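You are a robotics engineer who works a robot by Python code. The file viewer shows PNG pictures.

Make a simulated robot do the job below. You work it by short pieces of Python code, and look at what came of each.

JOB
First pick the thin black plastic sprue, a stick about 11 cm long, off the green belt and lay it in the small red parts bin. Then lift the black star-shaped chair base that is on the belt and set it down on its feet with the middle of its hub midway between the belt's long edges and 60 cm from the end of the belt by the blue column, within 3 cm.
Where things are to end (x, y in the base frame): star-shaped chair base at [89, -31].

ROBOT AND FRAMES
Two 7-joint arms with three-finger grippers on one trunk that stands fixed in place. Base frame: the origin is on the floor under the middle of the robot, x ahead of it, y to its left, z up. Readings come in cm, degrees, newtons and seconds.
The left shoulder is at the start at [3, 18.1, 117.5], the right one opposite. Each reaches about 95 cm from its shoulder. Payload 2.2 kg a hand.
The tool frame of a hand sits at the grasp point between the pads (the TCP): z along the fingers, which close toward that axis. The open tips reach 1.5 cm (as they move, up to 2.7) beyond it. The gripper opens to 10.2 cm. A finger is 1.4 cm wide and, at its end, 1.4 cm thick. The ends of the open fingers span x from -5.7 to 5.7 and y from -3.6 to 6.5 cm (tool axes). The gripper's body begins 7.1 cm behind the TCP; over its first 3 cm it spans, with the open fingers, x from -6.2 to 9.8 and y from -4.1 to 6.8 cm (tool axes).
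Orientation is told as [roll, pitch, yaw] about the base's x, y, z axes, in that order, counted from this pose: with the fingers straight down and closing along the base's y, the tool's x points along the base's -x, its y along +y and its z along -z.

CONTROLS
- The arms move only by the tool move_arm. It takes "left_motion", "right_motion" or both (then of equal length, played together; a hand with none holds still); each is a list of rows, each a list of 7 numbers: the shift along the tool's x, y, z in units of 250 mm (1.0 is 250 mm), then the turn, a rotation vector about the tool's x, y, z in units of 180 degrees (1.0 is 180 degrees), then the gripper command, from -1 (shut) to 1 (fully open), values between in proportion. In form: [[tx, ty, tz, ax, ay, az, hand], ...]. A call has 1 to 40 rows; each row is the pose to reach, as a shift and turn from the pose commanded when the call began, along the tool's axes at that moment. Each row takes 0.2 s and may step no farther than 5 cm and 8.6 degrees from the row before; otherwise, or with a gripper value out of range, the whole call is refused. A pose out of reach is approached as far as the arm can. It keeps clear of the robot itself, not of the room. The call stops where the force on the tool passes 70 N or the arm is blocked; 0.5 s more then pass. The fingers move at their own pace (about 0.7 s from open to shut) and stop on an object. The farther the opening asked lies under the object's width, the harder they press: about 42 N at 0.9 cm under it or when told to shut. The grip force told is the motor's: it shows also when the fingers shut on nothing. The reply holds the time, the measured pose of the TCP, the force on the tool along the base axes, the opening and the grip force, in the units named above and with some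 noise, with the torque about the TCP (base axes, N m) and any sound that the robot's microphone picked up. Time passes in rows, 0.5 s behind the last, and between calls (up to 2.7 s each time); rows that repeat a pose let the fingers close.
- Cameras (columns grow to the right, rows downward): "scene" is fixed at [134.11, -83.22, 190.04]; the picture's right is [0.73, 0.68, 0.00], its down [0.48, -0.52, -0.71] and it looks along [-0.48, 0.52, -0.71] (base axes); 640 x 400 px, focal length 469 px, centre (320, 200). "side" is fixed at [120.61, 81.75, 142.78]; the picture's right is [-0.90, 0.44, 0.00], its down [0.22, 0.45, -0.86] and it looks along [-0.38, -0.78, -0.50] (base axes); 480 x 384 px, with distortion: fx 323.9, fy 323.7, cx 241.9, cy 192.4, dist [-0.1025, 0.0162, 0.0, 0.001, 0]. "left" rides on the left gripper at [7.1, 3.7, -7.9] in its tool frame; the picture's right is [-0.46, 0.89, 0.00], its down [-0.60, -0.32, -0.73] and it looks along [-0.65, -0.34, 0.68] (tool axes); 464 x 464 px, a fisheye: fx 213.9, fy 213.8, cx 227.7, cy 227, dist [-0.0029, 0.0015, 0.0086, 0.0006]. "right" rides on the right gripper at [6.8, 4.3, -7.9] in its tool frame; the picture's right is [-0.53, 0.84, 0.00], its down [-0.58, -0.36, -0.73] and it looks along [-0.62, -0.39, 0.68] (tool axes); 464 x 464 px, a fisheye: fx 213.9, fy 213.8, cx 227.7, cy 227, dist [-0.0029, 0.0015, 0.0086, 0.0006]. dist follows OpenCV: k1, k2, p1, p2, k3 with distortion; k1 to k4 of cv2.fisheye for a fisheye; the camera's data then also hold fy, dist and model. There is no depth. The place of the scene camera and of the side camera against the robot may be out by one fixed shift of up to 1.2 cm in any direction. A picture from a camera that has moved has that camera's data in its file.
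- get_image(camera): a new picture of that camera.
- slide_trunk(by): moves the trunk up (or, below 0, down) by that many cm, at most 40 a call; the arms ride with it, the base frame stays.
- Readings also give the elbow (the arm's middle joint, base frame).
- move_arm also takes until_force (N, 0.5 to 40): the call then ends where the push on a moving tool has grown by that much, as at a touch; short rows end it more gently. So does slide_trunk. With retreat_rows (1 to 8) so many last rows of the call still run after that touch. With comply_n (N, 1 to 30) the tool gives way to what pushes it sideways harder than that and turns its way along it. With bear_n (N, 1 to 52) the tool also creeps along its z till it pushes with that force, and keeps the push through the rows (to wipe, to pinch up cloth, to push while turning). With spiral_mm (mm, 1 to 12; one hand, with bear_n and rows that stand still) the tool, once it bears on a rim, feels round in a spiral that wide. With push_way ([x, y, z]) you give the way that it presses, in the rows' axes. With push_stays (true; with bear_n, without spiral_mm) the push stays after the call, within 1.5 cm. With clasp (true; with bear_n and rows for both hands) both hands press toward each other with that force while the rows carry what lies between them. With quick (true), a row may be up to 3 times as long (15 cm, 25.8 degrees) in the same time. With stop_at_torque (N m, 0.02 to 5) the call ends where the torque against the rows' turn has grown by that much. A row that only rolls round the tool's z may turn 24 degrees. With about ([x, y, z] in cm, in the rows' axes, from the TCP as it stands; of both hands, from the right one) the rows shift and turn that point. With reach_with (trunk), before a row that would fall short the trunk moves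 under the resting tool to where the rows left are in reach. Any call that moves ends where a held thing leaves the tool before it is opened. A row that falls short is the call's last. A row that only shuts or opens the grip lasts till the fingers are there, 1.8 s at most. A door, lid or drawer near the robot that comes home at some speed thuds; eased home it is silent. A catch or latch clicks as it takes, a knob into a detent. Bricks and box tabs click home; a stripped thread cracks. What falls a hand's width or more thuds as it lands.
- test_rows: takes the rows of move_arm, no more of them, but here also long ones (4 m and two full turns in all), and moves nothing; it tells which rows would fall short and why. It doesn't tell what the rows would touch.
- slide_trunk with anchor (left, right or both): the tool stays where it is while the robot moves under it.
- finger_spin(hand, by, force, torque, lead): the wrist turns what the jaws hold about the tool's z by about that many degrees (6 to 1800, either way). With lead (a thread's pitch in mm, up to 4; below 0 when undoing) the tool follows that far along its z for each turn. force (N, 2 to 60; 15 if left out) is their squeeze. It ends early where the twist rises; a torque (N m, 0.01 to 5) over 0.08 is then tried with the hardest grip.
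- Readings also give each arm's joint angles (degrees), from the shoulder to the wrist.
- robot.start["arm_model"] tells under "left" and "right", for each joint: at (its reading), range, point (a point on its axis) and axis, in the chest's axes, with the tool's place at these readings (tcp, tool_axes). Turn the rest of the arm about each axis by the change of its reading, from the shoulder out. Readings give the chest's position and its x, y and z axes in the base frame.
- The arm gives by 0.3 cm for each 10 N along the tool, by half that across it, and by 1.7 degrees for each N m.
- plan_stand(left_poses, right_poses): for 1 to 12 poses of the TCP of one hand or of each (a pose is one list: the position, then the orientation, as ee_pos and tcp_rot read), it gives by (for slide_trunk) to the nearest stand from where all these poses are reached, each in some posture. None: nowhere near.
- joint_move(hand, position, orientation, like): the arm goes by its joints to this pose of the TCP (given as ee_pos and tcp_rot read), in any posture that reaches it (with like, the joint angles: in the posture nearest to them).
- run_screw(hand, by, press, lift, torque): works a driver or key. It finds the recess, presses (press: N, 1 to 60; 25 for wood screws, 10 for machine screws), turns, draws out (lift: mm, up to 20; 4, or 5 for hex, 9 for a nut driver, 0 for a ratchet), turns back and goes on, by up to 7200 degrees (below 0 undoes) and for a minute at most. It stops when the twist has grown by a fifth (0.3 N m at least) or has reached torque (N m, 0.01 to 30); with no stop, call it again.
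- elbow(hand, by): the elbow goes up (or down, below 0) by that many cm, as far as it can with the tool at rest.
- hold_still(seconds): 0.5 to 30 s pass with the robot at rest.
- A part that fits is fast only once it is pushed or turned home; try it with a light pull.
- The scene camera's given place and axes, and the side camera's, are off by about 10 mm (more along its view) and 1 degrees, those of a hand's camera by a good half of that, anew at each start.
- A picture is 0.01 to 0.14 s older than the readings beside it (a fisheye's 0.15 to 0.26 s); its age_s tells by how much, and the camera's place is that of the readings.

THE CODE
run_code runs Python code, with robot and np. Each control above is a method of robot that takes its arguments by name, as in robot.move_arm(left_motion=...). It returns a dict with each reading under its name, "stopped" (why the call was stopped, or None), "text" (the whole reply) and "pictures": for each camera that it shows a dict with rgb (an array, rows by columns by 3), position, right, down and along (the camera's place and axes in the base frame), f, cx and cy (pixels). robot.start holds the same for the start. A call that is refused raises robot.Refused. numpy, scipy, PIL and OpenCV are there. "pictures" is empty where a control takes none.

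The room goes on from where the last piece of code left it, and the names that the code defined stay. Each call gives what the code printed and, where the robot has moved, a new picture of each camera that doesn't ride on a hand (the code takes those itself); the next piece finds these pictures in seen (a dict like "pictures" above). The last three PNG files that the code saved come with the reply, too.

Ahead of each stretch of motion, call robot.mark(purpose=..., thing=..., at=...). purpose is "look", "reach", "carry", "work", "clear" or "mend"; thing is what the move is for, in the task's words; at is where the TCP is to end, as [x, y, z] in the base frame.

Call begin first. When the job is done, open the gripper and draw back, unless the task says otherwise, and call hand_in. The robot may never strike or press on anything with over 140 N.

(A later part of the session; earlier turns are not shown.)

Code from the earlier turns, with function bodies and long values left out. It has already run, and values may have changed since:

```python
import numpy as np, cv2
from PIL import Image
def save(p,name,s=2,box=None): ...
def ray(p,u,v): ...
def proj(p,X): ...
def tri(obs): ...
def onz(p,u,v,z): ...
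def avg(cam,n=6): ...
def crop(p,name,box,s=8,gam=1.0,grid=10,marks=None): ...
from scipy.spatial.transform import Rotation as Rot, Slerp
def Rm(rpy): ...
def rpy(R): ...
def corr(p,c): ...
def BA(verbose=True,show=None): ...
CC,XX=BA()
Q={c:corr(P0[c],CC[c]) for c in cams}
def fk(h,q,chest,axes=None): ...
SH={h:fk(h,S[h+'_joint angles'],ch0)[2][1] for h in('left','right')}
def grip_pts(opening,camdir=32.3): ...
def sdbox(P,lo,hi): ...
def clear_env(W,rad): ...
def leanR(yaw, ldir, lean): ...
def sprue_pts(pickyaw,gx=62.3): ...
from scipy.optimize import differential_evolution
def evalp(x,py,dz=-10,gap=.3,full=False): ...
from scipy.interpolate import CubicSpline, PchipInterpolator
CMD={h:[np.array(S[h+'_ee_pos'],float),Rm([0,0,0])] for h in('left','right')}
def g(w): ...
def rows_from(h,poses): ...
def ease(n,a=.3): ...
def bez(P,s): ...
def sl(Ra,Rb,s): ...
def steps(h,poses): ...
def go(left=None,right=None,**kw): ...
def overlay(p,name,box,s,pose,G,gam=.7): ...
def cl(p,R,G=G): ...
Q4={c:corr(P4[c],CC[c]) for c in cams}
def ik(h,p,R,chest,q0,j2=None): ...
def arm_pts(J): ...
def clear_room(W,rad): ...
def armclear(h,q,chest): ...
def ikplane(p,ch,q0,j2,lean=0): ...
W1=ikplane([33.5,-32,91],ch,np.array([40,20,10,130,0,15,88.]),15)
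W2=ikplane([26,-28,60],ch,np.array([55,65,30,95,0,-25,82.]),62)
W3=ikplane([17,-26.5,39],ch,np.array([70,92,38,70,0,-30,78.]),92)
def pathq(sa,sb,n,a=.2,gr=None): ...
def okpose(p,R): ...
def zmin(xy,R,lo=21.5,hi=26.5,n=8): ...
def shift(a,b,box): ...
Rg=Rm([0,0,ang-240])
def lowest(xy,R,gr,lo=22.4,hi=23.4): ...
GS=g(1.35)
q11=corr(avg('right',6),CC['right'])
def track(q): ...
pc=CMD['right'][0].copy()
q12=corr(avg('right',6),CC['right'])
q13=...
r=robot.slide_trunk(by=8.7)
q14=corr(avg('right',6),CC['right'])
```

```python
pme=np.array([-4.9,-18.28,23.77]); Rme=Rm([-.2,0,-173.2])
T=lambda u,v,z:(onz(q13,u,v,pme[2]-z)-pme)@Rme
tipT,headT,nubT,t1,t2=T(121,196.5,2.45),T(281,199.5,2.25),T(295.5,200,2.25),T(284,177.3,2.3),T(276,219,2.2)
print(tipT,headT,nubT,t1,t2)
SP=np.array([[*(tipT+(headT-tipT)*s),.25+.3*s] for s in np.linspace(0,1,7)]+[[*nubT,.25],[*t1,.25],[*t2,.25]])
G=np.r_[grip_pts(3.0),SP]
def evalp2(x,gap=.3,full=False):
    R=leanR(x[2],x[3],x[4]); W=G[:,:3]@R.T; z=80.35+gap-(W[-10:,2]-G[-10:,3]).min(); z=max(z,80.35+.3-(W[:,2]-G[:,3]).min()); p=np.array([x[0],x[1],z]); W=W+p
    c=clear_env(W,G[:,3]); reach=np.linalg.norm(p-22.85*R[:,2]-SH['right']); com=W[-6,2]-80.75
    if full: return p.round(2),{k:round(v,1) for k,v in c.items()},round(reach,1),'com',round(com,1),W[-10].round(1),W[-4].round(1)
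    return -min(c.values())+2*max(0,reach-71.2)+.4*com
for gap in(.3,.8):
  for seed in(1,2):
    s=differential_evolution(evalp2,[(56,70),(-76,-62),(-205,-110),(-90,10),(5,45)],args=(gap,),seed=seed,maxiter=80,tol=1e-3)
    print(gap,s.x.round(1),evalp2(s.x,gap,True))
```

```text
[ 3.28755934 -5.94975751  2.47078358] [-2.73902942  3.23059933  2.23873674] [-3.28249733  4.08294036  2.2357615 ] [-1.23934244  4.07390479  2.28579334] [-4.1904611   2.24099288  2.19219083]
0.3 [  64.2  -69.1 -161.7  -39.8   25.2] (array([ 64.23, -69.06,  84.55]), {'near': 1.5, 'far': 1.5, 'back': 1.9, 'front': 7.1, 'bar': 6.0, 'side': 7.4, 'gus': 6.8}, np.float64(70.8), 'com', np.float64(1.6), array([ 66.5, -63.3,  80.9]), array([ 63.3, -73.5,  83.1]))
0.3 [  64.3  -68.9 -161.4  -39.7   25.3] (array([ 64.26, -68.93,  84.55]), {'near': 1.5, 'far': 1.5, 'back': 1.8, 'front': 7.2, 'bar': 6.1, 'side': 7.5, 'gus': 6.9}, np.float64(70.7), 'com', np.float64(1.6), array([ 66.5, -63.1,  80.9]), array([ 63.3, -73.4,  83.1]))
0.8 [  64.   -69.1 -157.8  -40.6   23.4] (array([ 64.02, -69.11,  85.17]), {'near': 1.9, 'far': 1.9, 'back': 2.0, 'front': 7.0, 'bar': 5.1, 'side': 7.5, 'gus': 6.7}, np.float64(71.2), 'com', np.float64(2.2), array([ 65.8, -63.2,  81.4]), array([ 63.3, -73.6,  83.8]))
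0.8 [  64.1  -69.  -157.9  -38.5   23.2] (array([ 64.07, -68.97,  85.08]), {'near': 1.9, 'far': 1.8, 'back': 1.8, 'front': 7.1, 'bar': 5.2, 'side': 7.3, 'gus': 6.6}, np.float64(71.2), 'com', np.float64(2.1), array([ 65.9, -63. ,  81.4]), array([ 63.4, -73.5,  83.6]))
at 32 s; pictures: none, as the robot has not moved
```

```python
Rb=leanR(-161,-40,25); pb=np.array([64.2,-69.2,84.5])
def f(x):
    pe=np.array([x[0],x[1],98.0]); pm=np.array([x[2],x[3],92.0])
    return -min(min(clear_env(G[:,:3]@Rb.T+bez([pe,pm,pb],s),G[:,3]).values())+(1.0*s**2) for s in np.linspace(0,1,15))
s=differential_evolution(f,[(58,66),(-72,-64),(58,66),(-72,-64)],seed=1,maxiter=25); print(s.x,s.fun)
pe=np.array([*s.x[:2],98.0]); pm=np.array([*s.x[2:],92.0])
print([cl(bez([pe,pm,pb],s),Rb,G) for s in np.linspace(0,1,12)])
ch=np.array(r['chest position']); qn=np.array(r['right_joint angles'])
U0=ikplane([6,-26.5,34],ch,np.array([88,98,38,55,0,-30,78.]),96); U0[4]=-3
U1=W3.copy(); U2=W2.copy(); U2[6]=90; U3=W1.copy(); U3[6]=103
Rv=leanR(-143,-30,10)
U4,e=ik('right',np.array([55,-45,101.]),Rv,ch,np.array([28,22,27,75,-15,45,120.]),22)
Uq=np.array([qn,U0,U1,U2,U3,U4]); print(Uq.round(0))
cu=CubicSpline([0,.12,.23,.45,.73,1],Uq,bc_type='natural')
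pf,Rf,_=fk('right',qn,ch); Rf=Rot.from_matrix(Rf).as_matrix(); offu=CMD['right'][0]-pf; offR=Rot.from_matrix(CMD['right'][1]@Rf.T).as_rotvec()
def pathu(sa,sb,n,a=.2):
    out=[]
    for s in sa+(sb-sa)*ease(n,a):
        p,R,J=fk('right',cu(s),ch); out.append((p+offu*(1-s),Rot.from_rotvec(offR*(1-s)).as_matrix()@Rot.from_matrix(R).as_matrix(),GS))
    return out
up=pathu(0,1,36,.1)
for s,(p,R,_) in zip(ease(36,.1),up):
    q=cu(s); W=SP[:,:3]@R.T+p; c=clear_room(W,SP[:,3]); print(round(s,2),p.round(0),q.round(0),armclear('right',q,ch)[0][0],'tip',W[0].round(0),round(min(c.values()),1))
print(steps('right',up)); print(robot.test_rows(right_motion=rows_from('right',up+[(pe,Rb,GS),(pb,Rb,GS)]))['text'])
```

```text
[ 60.45801503 -68.81448216  63.02138792 -68.93750406] -2.317191859600354
[('bar', 2.3), ('bar', 2.3), ('bar', 2.3), ('back', 2.2), ('back', 2.2), ('back', 2.2), ('back', 2.2), ('back', 2.1), ('back', 2.1), ('near', 1.9), ('near', 1.6), ('far', 1.4)]
[[110. 108.  42.  39. -15. -28.  77.]
 [ 85.  96.  49.  36.  -3. -22.  78.]
 [ 68.  92.  33.  64.  -0. -28.  78.]
 [ 52.  62.  25. 106.  -0. -30.  90.]
 [ 36.  15.  12. 131.   0.   9. 103.]
 [ 24.  22.  18.  82. -28.  43. 136.]]
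0.01 [ -5. -19.  32.] [109. 107.  43.  38. -14. -27.  77.] ('estop', 12.6) tip [ -2. -13.  30.] 33.5
0.03 [ -3. -21.  32.] [105. 105.  45.  36. -12. -26.  77.] ('estop', 11.3) tip [ -1. -14.  30.] 31.6
0.05 [ -1. -23.  33.] [ 99. 102.  48.  35.  -9. -24.  78.] ('estop', 9.8) tip [  1. -16.  30.] 29.2
0.08 [  2. -25.  33.] [ 93.  99.  50.  34.  -6. -22.  78.] ('estop', 8.6) tip [  4. -18.  31.] 27.0
0.11 [  6. -26.  34.] [ 87.  96.  50.  35.  -4. -22.  78.] ('estop', 7.7) tip [  7. -20.  31.] 25.5
0.14 [  9. -27.  34.] [ 81.  95.  47.  40.  -2. -22.  78.] ('estop', 7.2) tip [ 10. -20.  32.] 24.7
0.17 [ 12. -27.  36.] [ 76.  94.  43.  47.  -1. -24.  78.] ('estop', 7.8) tip [ 13. -20.  33.] 24.5
0.2 [ 15. -27.  37.] [ 72.  93.  37.  56.  -0. -26.  78.] ('box', 9.1) tip [ 15. -20.  35.] 24.7
0.23 [ 17. -27.  39.] [ 68.  92.  33.  65.   0. -28.  78.] ('box', 9.4) tip [ 17. -20.  37.] 23.3
0.26 [ 19. -26.  41.] [ 65.  90.  29.  72.   0. -30.  79.] ('box', 10.3) tip [ 18. -19.  39.] 21.2
0.29 [ 20. -26.  44.] [ 62.  87.  27.  79.   0. -31.  80.] ('box', 11.5) tip [ 20. -19.  42.] 19.6
0.32 [ 22. -26.  47.] [ 59.  83.  26.  85.  -0. -32.  82.] ('under', 10.8) tip [ 21. -19.  45.] 18.2
0.35 [ 23. -26.  50.] [ 57.  79.  26.  91.  -0. -33.  84.] ('under', 9.8) tip [ 22. -19.  48.] 17.1
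0.38 [ 24. -27.  53.] [ 55.  74.  26.  96.  -0. -33.  86.] ('under', 8.8) tip [ 23. -20.  51.] 16.1
0.41 [ 25. -27.  56.] [ 54.  69.  26. 101.  -0. -32.  88.] ('under', 7.9) tip [ 24. -20.  54.] 15.2
0.44 [ 26. -28.  59.] [ 52.  64.  26. 105.  -0. -30.  90.] ('under', 7.7) tip [ 25. -21.  57.] 14.3
0.47 [ 27. -29.  63.] [ 50.  58.  25. 110.   0. -28.  91.] ('rail', 7.1) tip [ 26. -22.  61.] 13.3
0.5 [ 27. -29.  66.] [ 49.  52.  24. 114.   1. -25.  92.] ('rail', 6.1) tip [ 27. -22.  65.] 12.4
0.53 [ 28. -30.  70.] [ 47.  46.  23. 119.   1. -22.  94.] ('rail', 5.3) tip [ 28. -23.  69.] 11.7
0.56 [ 29. -31.  74.] [ 45.  40.  21. 123.   2. -17.  95.] ('rail', 5.4) tip [ 28. -24.  72.] 11.8
0.59 [ 30. -31.  78.] [ 44.  34.  19. 126.   2. -13.  96.] ('rail', 7.3) tip [ 29. -24.  76.] 11.1
0.62 [ 30. -31.  81.] [ 42.  29.  17. 129.   2.  -8.  97.] ('rail', 9.9) tip [ 30. -24.  80.] 10.5
0.65 [ 31. -31.  84.] [ 40.  24.  16. 131.   2.  -3.  98.] ('rail', 9.4) tip [ 30. -24.  83.] 9.8
0.68 [ 32. -31.  87.] [ 39.  20.  14. 132.   2.   2. 100.] ('rail', 9.5) tip [ 31. -24.  86.] 9.8
0.71 [ 33. -32.  90.] [ 37.  17.  13. 132.   1.   6. 102.] ('rail', 10.0) tip [ 32. -25.  89.] 10.1
0.74 [ 34. -32.  92.] [ 35.  14.  12. 131.  -1.  11. 104.] ('rail', 10.7) tip [ 33. -25.  91.] 10.7
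0.77 [ 35. -33.  94.] [ 34.  13.  12. 128.  -2.  15. 107.] ('rail', 11.3) tip [ 34. -26.  92.] 11.2
0.8 [ 37. -34.  95.] [ 33.  12.  12. 125.  -5.  19. 110.] ('rail', 11.9) tip [ 36. -27.  94.] 11.8
0.83 [ 39. -35.  96.] [ 31.  12.  12. 120.  -8.  23. 113.] ('rail', 12.6) tip [ 38. -28.  95.] 12.3
0.86 [ 42. -37.  97.] [ 30.  13.  13. 114. -11.  27. 117.] ('rail', 13.5) tip [ 41. -30.  96.] 13.1
0.89 [ 45. -38.  98.] [ 28.  15.  13. 108. -14.  31. 121.] ('rail', 14.0) tip [ 44. -32.  96.] 14.1
0.92 [ 47. -40.  99.] [ 27.  16.  15. 101. -18.  34. 125.] ('rail', 14.8) tip [ 46. -33.  97.] 15.1
0.95 [ 50. -42. 100.] [ 26.  18.  16.  94. -22.  37. 129.] ('rail', 15.6) tip [ 49. -35.  97.] 16.0
0.98 [ 53. -44. 100.] [ 25.  20.  17.  88. -25.  40. 133.] ('rail', 16.4) tip [ 52. -37.  97.] 16.5
0.99 [ 54. -45. 101.] [ 24.  22.  18.  83. -28.  42. 135.] ('rail', 16.9) tip [ 54. -38.  98.] 16.8
1.0 [ 55. -45. 101.] [ 24.  22.  18.  82. -28.  43. 136.] ('rail', 17.1) tip [ 54. -39.  98.] 16.9
(np.float64(3.96), np.float64(4.1))
every row is in reach
at 32 s; pictures: scene, side
```

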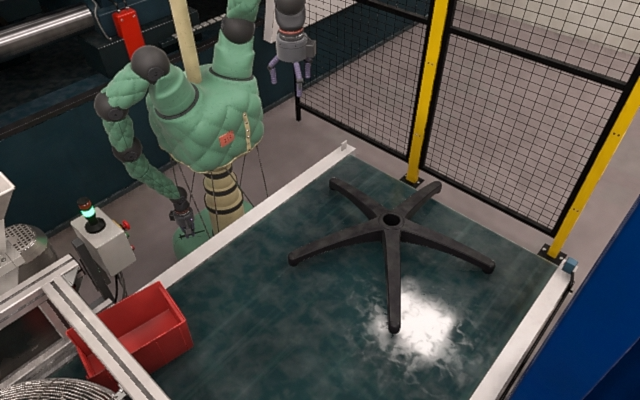

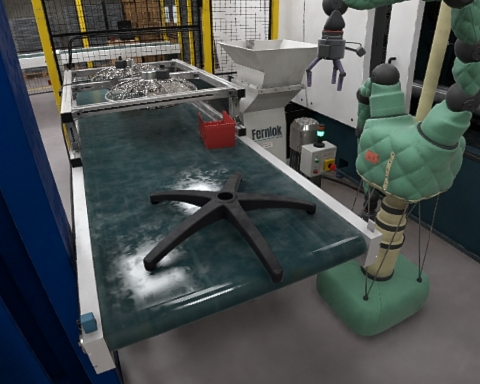

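```python
u1=pathu(0,.3,20,.25); print(steps('right',u1))
robot.mark(purpose='carry',thing='black plastic sprue',at=pb.tolist())
r=go(right=u1)
q15=corr(avg('right',6),CC['right']); print(track(q15))
crop(q15,'a.png',(80,120,320,300),5,0.55,10)
```

```text
(np.float64(2.31), np.float64(2.51))
clock: 36.5
left_ee_pos: [49.6, -0.85, 122.39]
left_tcp_rot: [0.0, 0.1, -0.1]
left_wrist_force: [-0.5, -1.0, 0.3]
left_ft_torque: [0.01, 0.01, -0.02]
left_width: 10.0
left_finger_force: 0.1
left_joint angles: [-30.4, 24.7, 6.5, 84.2, -17.8, 75.7, 36.4]
left_elbow: [20.83, 18.92, 150.91]
right_ee_pos: [21.11, -26.0, 44.77]
right_tcp_rot: [1.7, 9.3, -143.0]
right_wrist_force: [0.1, 0.9, 0.7]
right_ft_torque: [-0.01, -0.02, -0.01]
right_width: 1.38
right_finger_force: 12.5
right_joint angles: [60.9, 74.1, 52.3, 61.7, 0.3, -26.0, 80.5]
right_elbow: [18.22, -40.38, 100.16]
right joints allow a turn about the tool's z of: [90.0, -250.0]
trunk travel left (down, up): [-25.9, 28.1]
chest position: [0.31, -0.07, 117.51]
chest axes: [[1.0, 0.0, -0.0024], [0.0, 1.0, 0.0012], [0.0024, -0.0012, 1.0]]
stopped: None
[196.54 196.38 198.7  112.88 177.12]
at 37 s; pictures: scene, side, a.png
```

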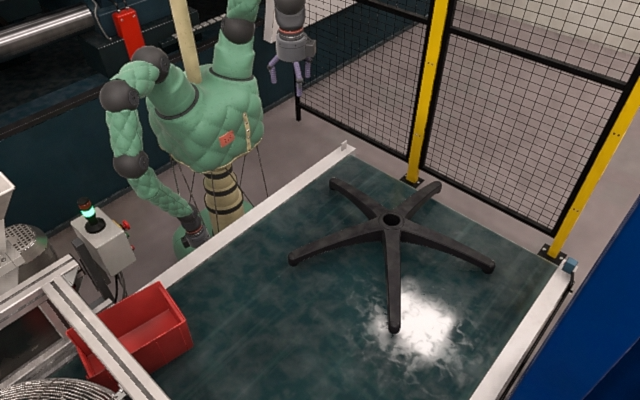

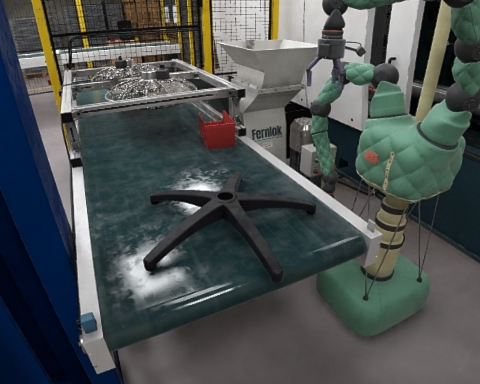

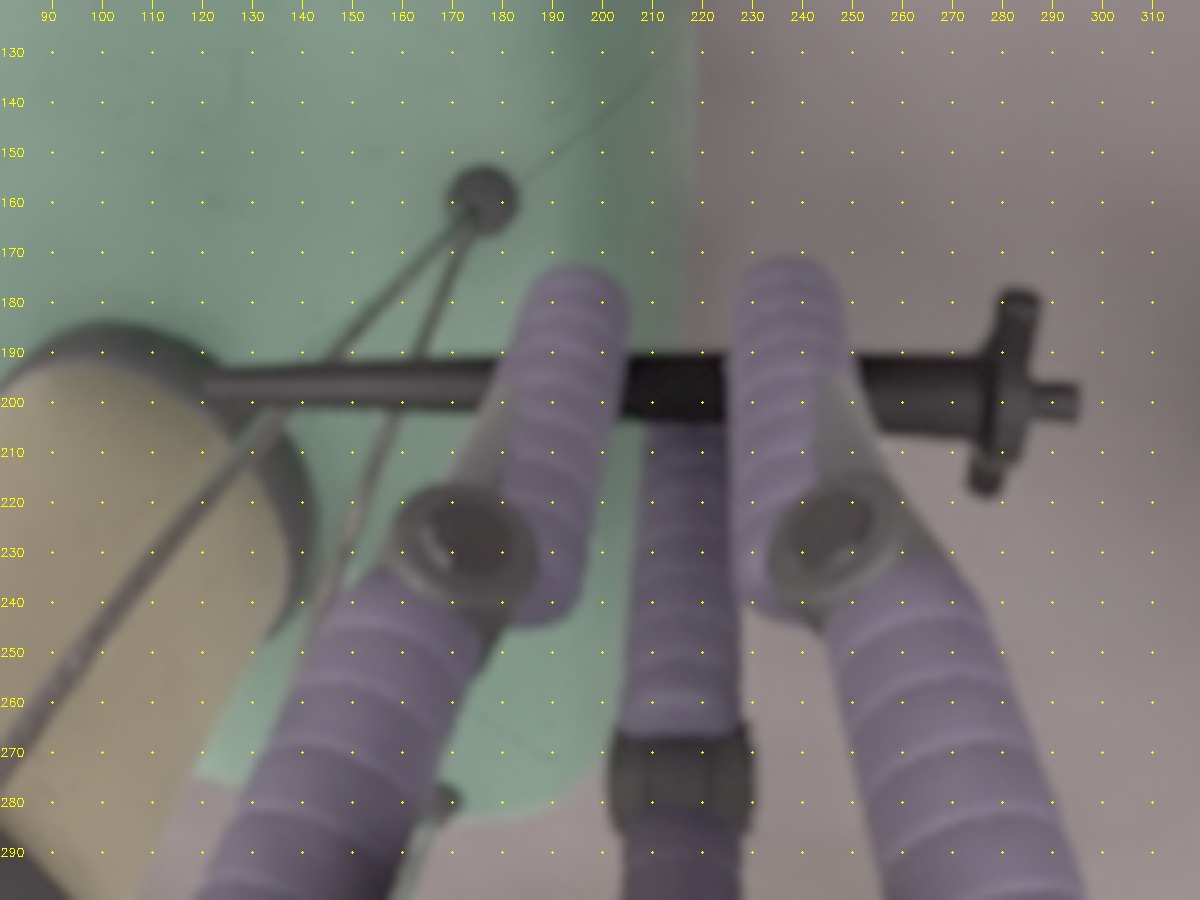

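```python
u2=pathu(.3,1,40,.13); print(steps('right',u2))
t=robot.test_rows(right_motion=rows_from('right',u2))['text']; print(t)
if t.startswith('every'):
    r=go(right=u2); print(CMD['right'][0],rpy(CMD['right'][1]))
    q16=corr(avg('right',6),CC['right']); print(track(q16))
    crop(q16,'a.png',(0,0,464,464),2.6,0.7,20,marks=[XX[k] for k in['b1','b2','b3','b4','f1','f2','bb1','bb2']])
```

```text
(np.float64(2.55), np.float64(2.14))
every row is in reach
clock: 46.1
left_ee_pos: [49.6, -0.85, 122.4]
left_tcp_rot: [0.0, 0.1, -0.1]
left_wrist_force: [-0.5, -0.6, -0.8]
left_ft_torque: [-0.02, 0.03, 0.0]
left_width: 10.0
left_finger_force: 0.0
left_joint angles: [-30.5, 25.7, 4.0, 85.8, -17.8, 75.6, 36.5]
left_elbow: [20.84, 18.78, 150.22]
right_ee_pos: [55.34, -44.95, 100.98]
right_tcp_rot: [9.1, 4.2, -142.6]
right_wrist_force: [-0.5, -0.2, 0.0]
right_ft_torque: [-0.01, -0.02, 0.01]
right_width: 1.38
right_finger_force: 13.3
right_joint angles: [23.6, 38.8, -17.8, 103.2, -29.3, 40.6, 137.7]
right_elbow: [22.85, -36.91, 143.57]
right joints allow a turn about the tool's z of: [30.0, -310.0]
trunk travel left (down, up): [-25.9, 28.1]
chest position: [0.36, -0.19, 117.39]
chest axes: [[1.0, 0.0, -0.0032], [0.0, 1.0, 0.0014], [0.0032, -0.0014, 1.0]]
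stopped: None
[ 55.00001717 -45.00001467 100.99999682] [   9.21921509    3.89050609 -142.6861829 ]
[196.37 196.61 198.68 120.6  178.6 ]
at 46 s; pictures: scene, side, a.png
```

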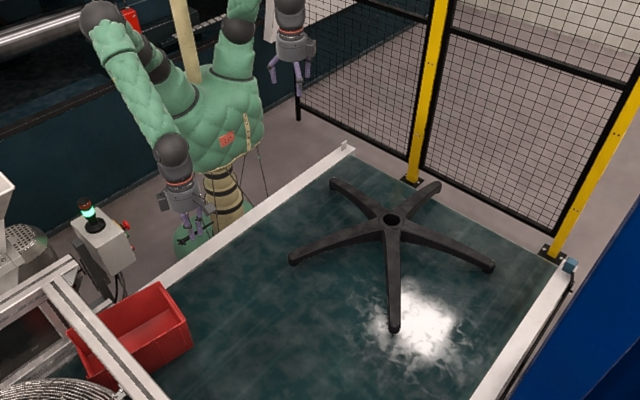

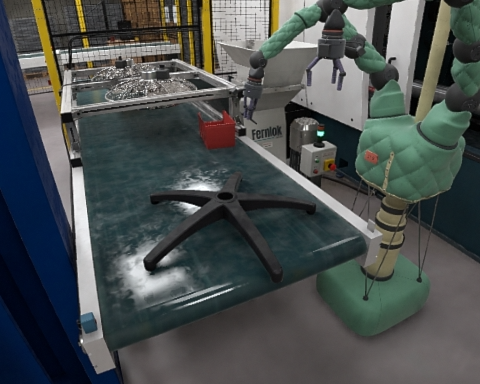

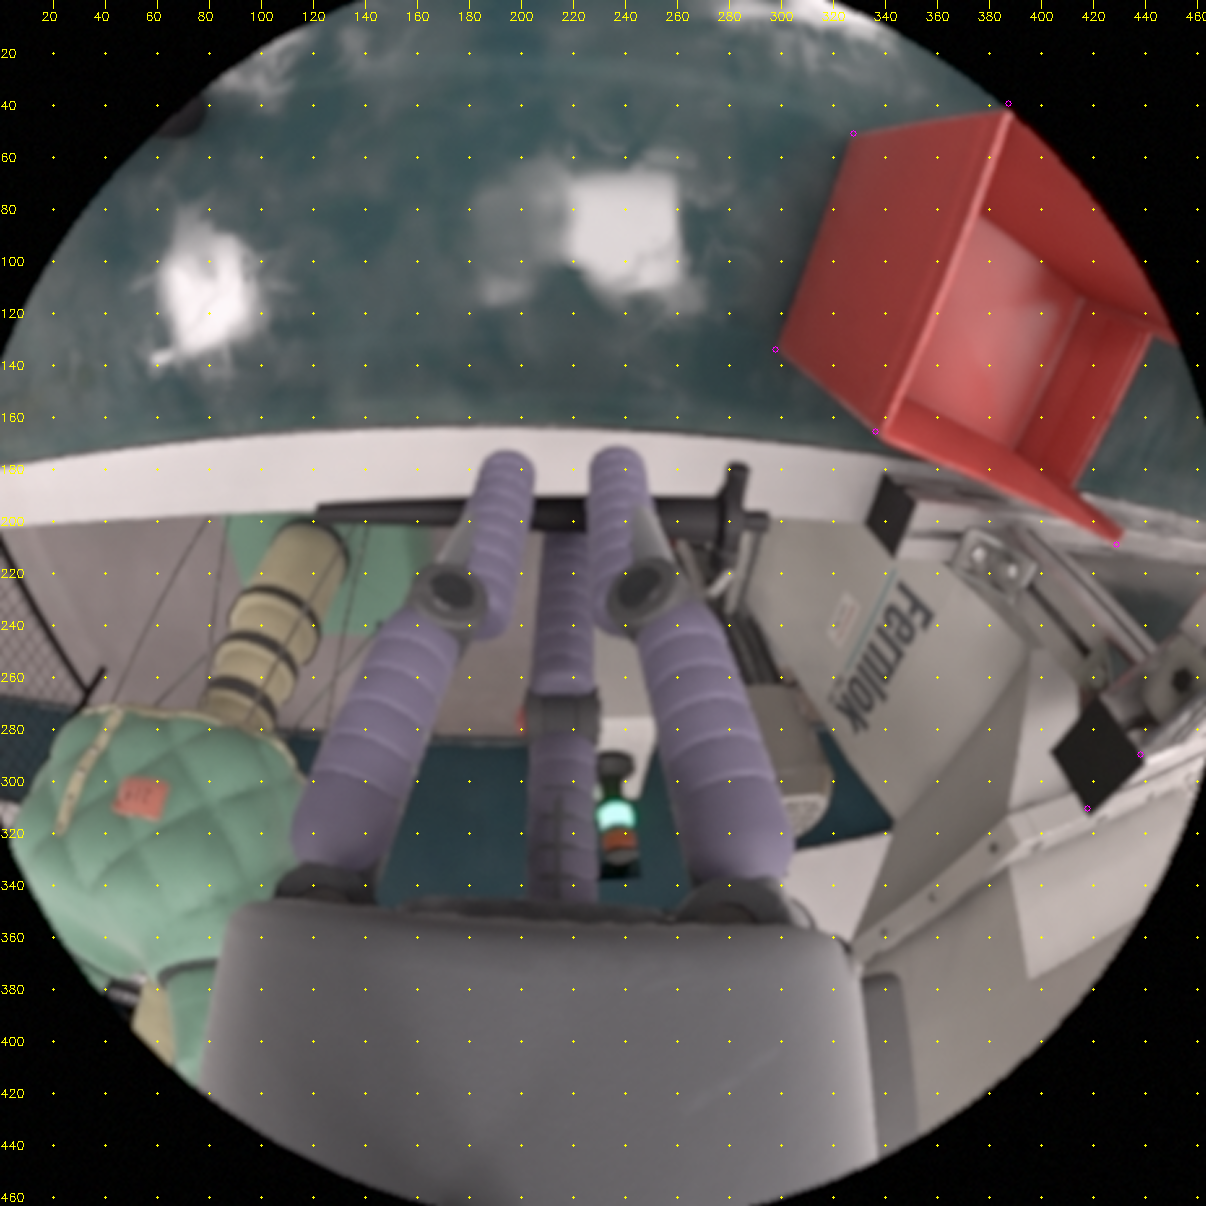

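```python
print('b1',tri([(q16,338.5,166),(Q4['right'],289.5,261),(Q['right'],223.5,169.7),(Q['scene'],158.7,280.2)]))
print('b2',tri([(q16,387.5,41.5),(Q4['right'],385,190),(Q['right'],245.5,217),(Q['scene'],185.5,319.5)]))
CMD['right'][0]=np.array([55.25,-44.95,101.0])
p0,Ra=CMD['right']
sm=.35; pin=bez([pe,pm,pb],sm)
pts=np.array([p0,[57.5,-55,101.6],[59.3,-64,100.6],[60.6,-68.3,97.6],pin])
d=np.r_[0,np.cumsum(np.linalg.norm(np.diff(pts,axis=0),axis=1))]; sp=CubicSpline(d/d[-1],pts,bc_type='natural')
c1=[(sp(s),sl(Ra,Rb,s/.65),GS) for s in ease(20,.4)]
cc=[cl(p,R,G) for p,R,_ in c1]; print(pin,steps('right',c1),cc)
t=robot.test_rows(right_motion=rows_from('right',c1+[(pb,Rb,GS)]))['text']; print(t)
if t.startswith('every') and min(c for k,c in cc)>1.9:
    r=go(right=c1)
    q17=corr(avg('right',6),CC['right']); print(track(q17))
    crop(q17,'a.png',(0,0,464,464),2.6,0.7,20,marks=[XX[k] for k in['b1','b2','b3','b4','f1','f2']]+list(SP[:,:3]@Rb.T+pb))
    crop(avg('scene',4),'b.png',(20,180,260,400),5,0.7,0)
```

```text
b1 (array([ 55.86445439, -58.03573377,  92.32735867]), [0.16, 0.06, 0.16, 0.06])
b2 (array([ 70.3845697 , -60.54266767,  92.59332009]), [0.08, 0.09, 0.06, 0.16])
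[ 62.08274285 -68.91768306  93.61625   ] (np.float64(2.16), np.float64(2.52)) [('near', 9.7), ('near', 9.3), ('near', 8.7), ('near', 8.1), ('near', 7.5), ('near', 6.9), ('near', 6.7), ('near', 6.1), ('near', 5.6), ('back', 5.5), ('back', 5.4), ('back', 4.5), ('back', 3.6), ('back', 2.7), ('back', 2.3), ('back', 2.2), ('bar', 2.3), ('bar', 2.2), ('back', 2.2), ('back', 2.2)]
every row is in reach
clock: 50.5
left_ee_pos: [49.6, -0.86, 122.4]
left_tcp_rot: [0.0, 0.1, -0.1]
left_wrist_force: [-0.1, -0.6, -0.2]
left_ft_torque: [-0.02, 0.0, 0.0]
left_width: 10.0
left_finger_force: 0.0
left_joint angles: [-30.4, 25.6, 4.0, 85.9, -17.8, 75.5, 36.5]
left_elbow: [20.83, 19.12, 150.53]
right_ee_pos: [62.08, -68.86, 93.85]
right_tcp_rot: [21.9, 12.7, -158.4]
right_wrist_force: [0.1, 0.0, -0.7]
right_ft_torque: [0.04, -0.01, -0.03]
right_width: 1.38
right_finger_force: 12.9
right_joint angles: [39.7, 62.4, -17.8, 62.7, -22.8, 35.8, 131.8]
right_elbow: [27.97, -44.13, 128.33]
right joints allow a turn about the tool's z of: [40.0, -300.0]
trunk travel left (down, up): [-26.0, 28.0]
chest position: [0.39, -0.2, 117.45]
chest axes: [[1.0, 0.0, -0.0033], [0.0, 1.0, 0.0021], [0.0033, -0.0021, 1.0]]
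stopped: None
[193.16 196.46 198.75 112.83 177.07]
at 51 s; pictures: scene, side, a.png, b.png
```

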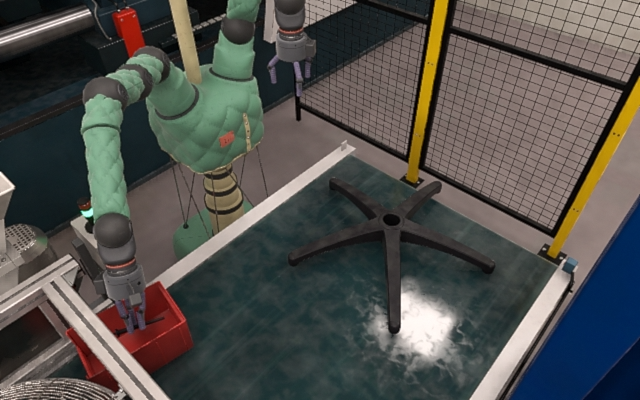

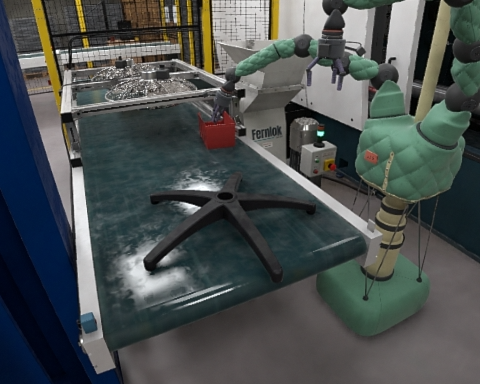

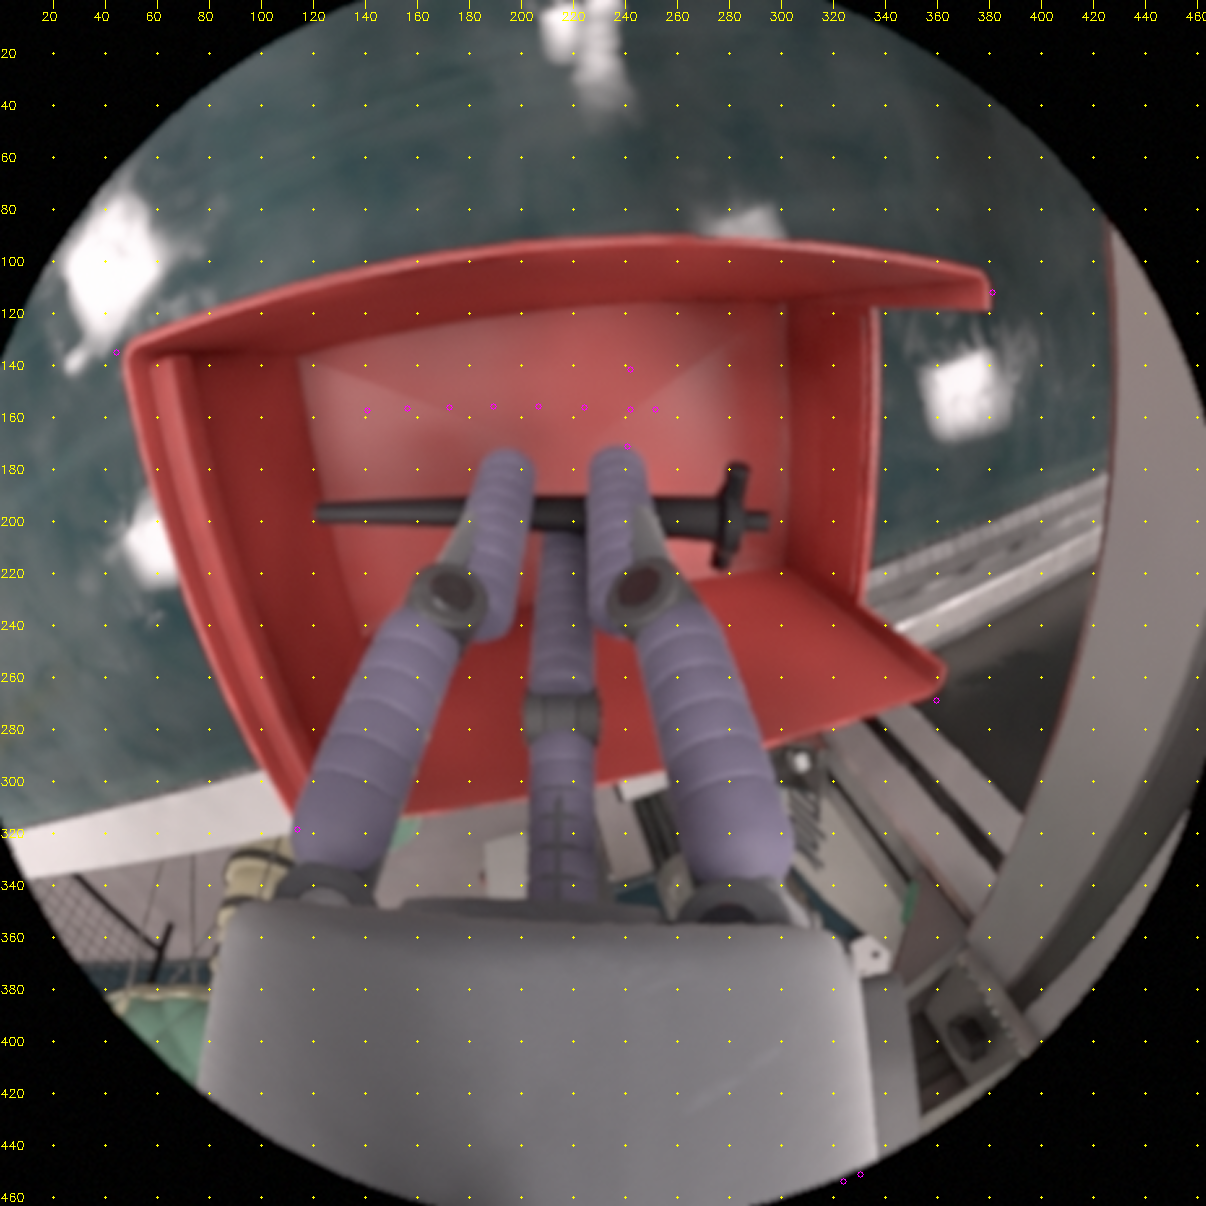

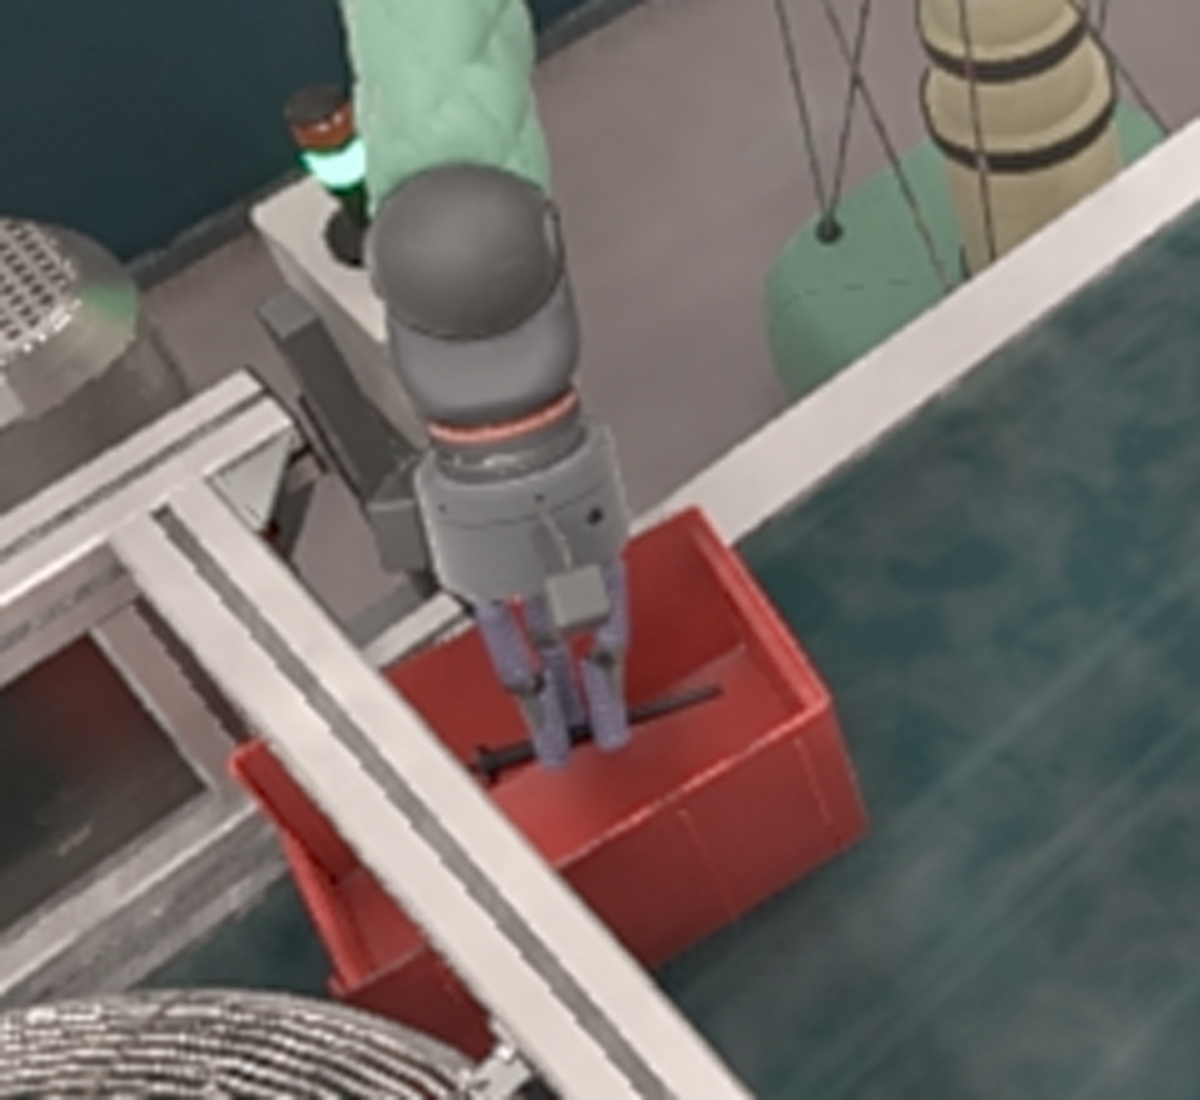

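```python
pb=np.array([64.2,-69.3,84.25])
c2=[(bez([pe,pm,pb],sm+(1-sm)*s),Rb,GS) for s in ease(11,.4)]
print(steps('right',c2),cl(pb,Rb,G))
r=go(right=c2,until_force=3)
q18=corr(avg('right',6),CC['right']); print(track(q18))
crop(q18,'a.png',(0,0,464,464),2.6,0.7,20)
crop(avg('side',4),'b.png',(170,60,290,170),9,0.7,0)
```

```text
(np.float64(1.25), np.float64(0.0)) ('far', 1.2)
clock: 54.9
left_ee_pos: [49.59, -0.84, 122.41]
left_tcp_rot: [0.0, 0.1, -0.1]
left_wrist_force: [-0.2, -0.1, 0.1]
left_ft_torque: [0.0, 0.01, -0.03]
left_width: 10.0
left_finger_force: 0.0
left_joint angles: [-30.4, 25.6, 4.0, 85.9, -17.8, 75.5, 36.5]
left_elbow: [20.83, 19.12, 150.53]
right_ee_pos: [64.11, -69.11, 84.58]
right_tcp_rot: [21.9, 12.8, -158.4]
right_wrist_force: [0.0, -0.9, 1.8]
right_ft_torque: [0.11, -0.04, 0.01]
right_width: 1.38
right_finger_force: 13.4
right_joint angles: [40.8, 75.8, -15.6, 46.7, -21.4, 35.7, 129.9]
right_elbow: [30.42, -43.9, 119.4]
right joints allow a turn about the tool's z of: [40.0, -300.0]
trunk travel left (down, up): [-26.0, 28.0]
chest position: [0.39, -0.18, 117.46]
chest axes: [[1.0, 0.0, -0.0033], [0.0, 1.0, 0.0019], [0.0033, -0.0019, 1.0]]
stopped: None
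[196.76 196.02 198.62 120.87 177.17]
at 55 s; pictures: scene, side, a.png, b.png
```

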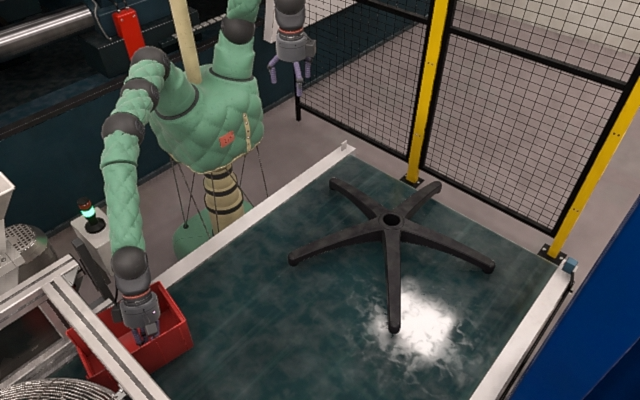

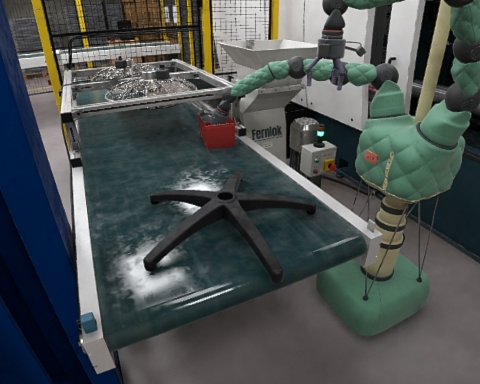

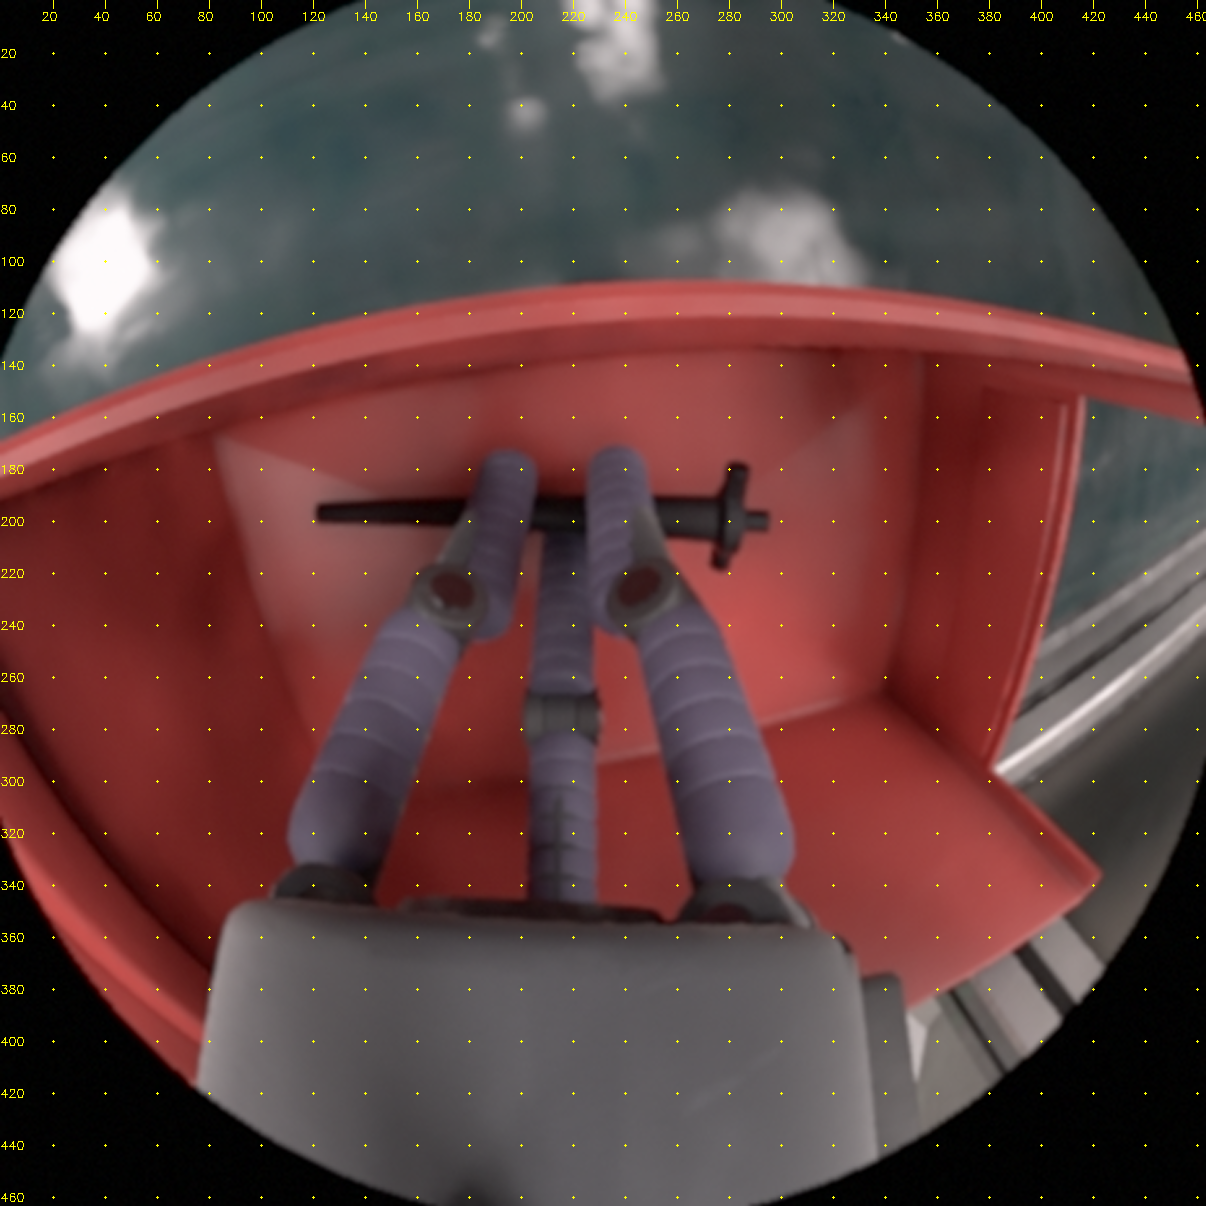

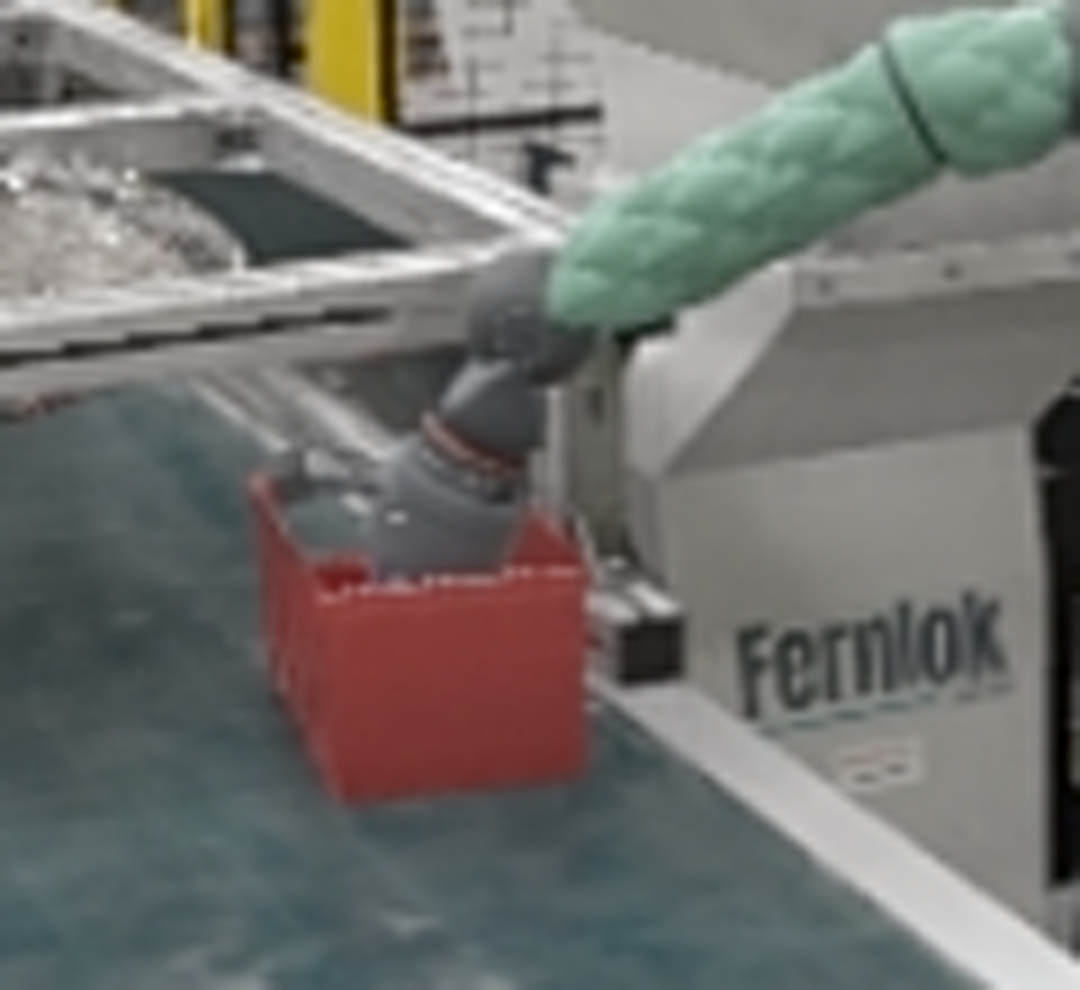

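```python
robot.mark(purpose='clear',thing='black plastic sprue',at=[60.5,-66,100])
r=go(right=[(pb.copy(),Rb,g(3.2))])
q19=corr(avg('right',4),CC['right'])
crop(q19,'a.png',(0,0,464,464),2,0.7,0)
# leg profile from the side camera (legs B and E seen broadside)
hub=XX['hub'].copy()
LA={k:np.degrees(np.arctan2(*(XX[k]-hub)[1::-1]))%360 for k in 'ABCDE'}; print(LA,[np.linalg.norm((XX[k]-hub)[:2]).round(1) for k in 'ABCDE'],np.mean([XX[k] for k in 'ABCDE'],0))
def ortho(p,o,ex,ey,xr,yr,s=30,gam=.5):
    xs=np.arange(xr[0],xr[1],1/s); ys=np.arange(yr[1],yr[0],-1/s)
    gx=np.linspace(xr[0],xr[1],37); gy=np.linspace(yr[1],yr[0],17)
    M=np.array([[proj(p,o+ex*x+ey*y) for x in gx] for y in gy])
    from scipy.interpolate import RectBivariateSpline as RB
    mu=RB(-gy,gx,M[:,:,0])(-ys,xs).astype(np.float32); mv=RB(-gy,gx,M[:,:,1])(-ys,xs).astype(np.float32)
    im=cv2.remap(np.clip(255*(p['rgb']/255)**gam,0,255).astype(np.uint8),mu,mv,cv2.INTER_CUBIC)
    for x in range(int(xr[0]),int(xr[1])+1):
        for y in range(int(yr[0]),int(yr[1])+1):
            c=(int((x-xr[0])*s),int((yr[1]-y)*s)); cv2.circle(im,c,1,(255,255,0),-1)
            if x==int(xr[0])+1: cv2.putText(im,str(y),(0,c[1]+4),0,.4,(255,255,0),1)
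        if x%2==0: cv2.putText(im,str(x),(int((x-xr[0])*s)-6,12),0,.4,(255,255,0),1)
    return im
def legax(k):
    a=np.radians(LA[k]); return np.array([np.cos(a),np.sin(a),0]),np.array([-np.sin(a),np.cos(a),0])
ims=[]; ez=np.array([0,0,1.]); h0=np.r_[hub[:2],0]
for k,p in[('B',Q['side']),('A',Q['left']),('A',Q['scene'])]:
    u,n=legax(k); sg=np.sign((p['position']-hub)@n); ims.append(ortho(p,h0+sg*n*2.6,u-sg*n*1.1/30,ez,(-2,34),(78,92)))
Image.fromarray(np.vstack(ims)).save('b.png')
```

```text
clock: 55.9
left_ee_pos: [49.6, -0.85, 122.41]
left_tcp_rot: [0.0, 0.1, -0.1]
left_wrist_force: [0.3, 0.3, 0.2]
left_mean force: [0.08, -0.05, 0.17]
left_ft_torque: [-0.01, -0.01, 0.0]
left_width: 10.0
left_finger_force: 0.1
left_joint angles: [-30.4, 25.6, 4.0, 86.0, -17.8, 75.5, 36.5]
left_elbow: [20.83, 19.12, 150.53]
right_ee_pos: [64.18, -69.07, 84.36]
right_tcp_rot: [21.7, 12.8, -158.5]
right_wrist_force: [-0.1, -0.6, 0.6]
right_mean force: [-0.11, -0.41, 1.02]
right_ft_torque: [-0.03, 0.02, 0.01]
right_width: 3.01
right_finger_force: 0.0
right_joint angles: [40.8, 76.0, -15.5, 46.5, -21.3, 35.7, 129.8]
right_elbow: [30.69, -43.96, 119.57]
right joints allow a turn about the tool's z of: [40.0, -300.0]
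trunk travel left (down, up): [-26.0, 28.0]
chest position: [0.4, -0.19, 117.45]
chest axes: [[1.0, 0.0, -0.0034], [0.0, 1.0, 0.002], [0.0034, -0.002, 1.0]]
stopped: None
{'A': np.float64(237.3604992496991), 'B': np.float64(164.8596177507337), 'C': np.float64(92.82322613028724), 'D': np.float64(20.65561588497194), 'E': np.float64(308.69308301019294)} [np.float64(29.8), np.float64(29.8), np.float64(29.7), np.float64(29.7), np.float64(29.9)] [86.58009872  0.15573738 83.31023723]
at 56 s; pictures: scene, side, a.png, b.png
```

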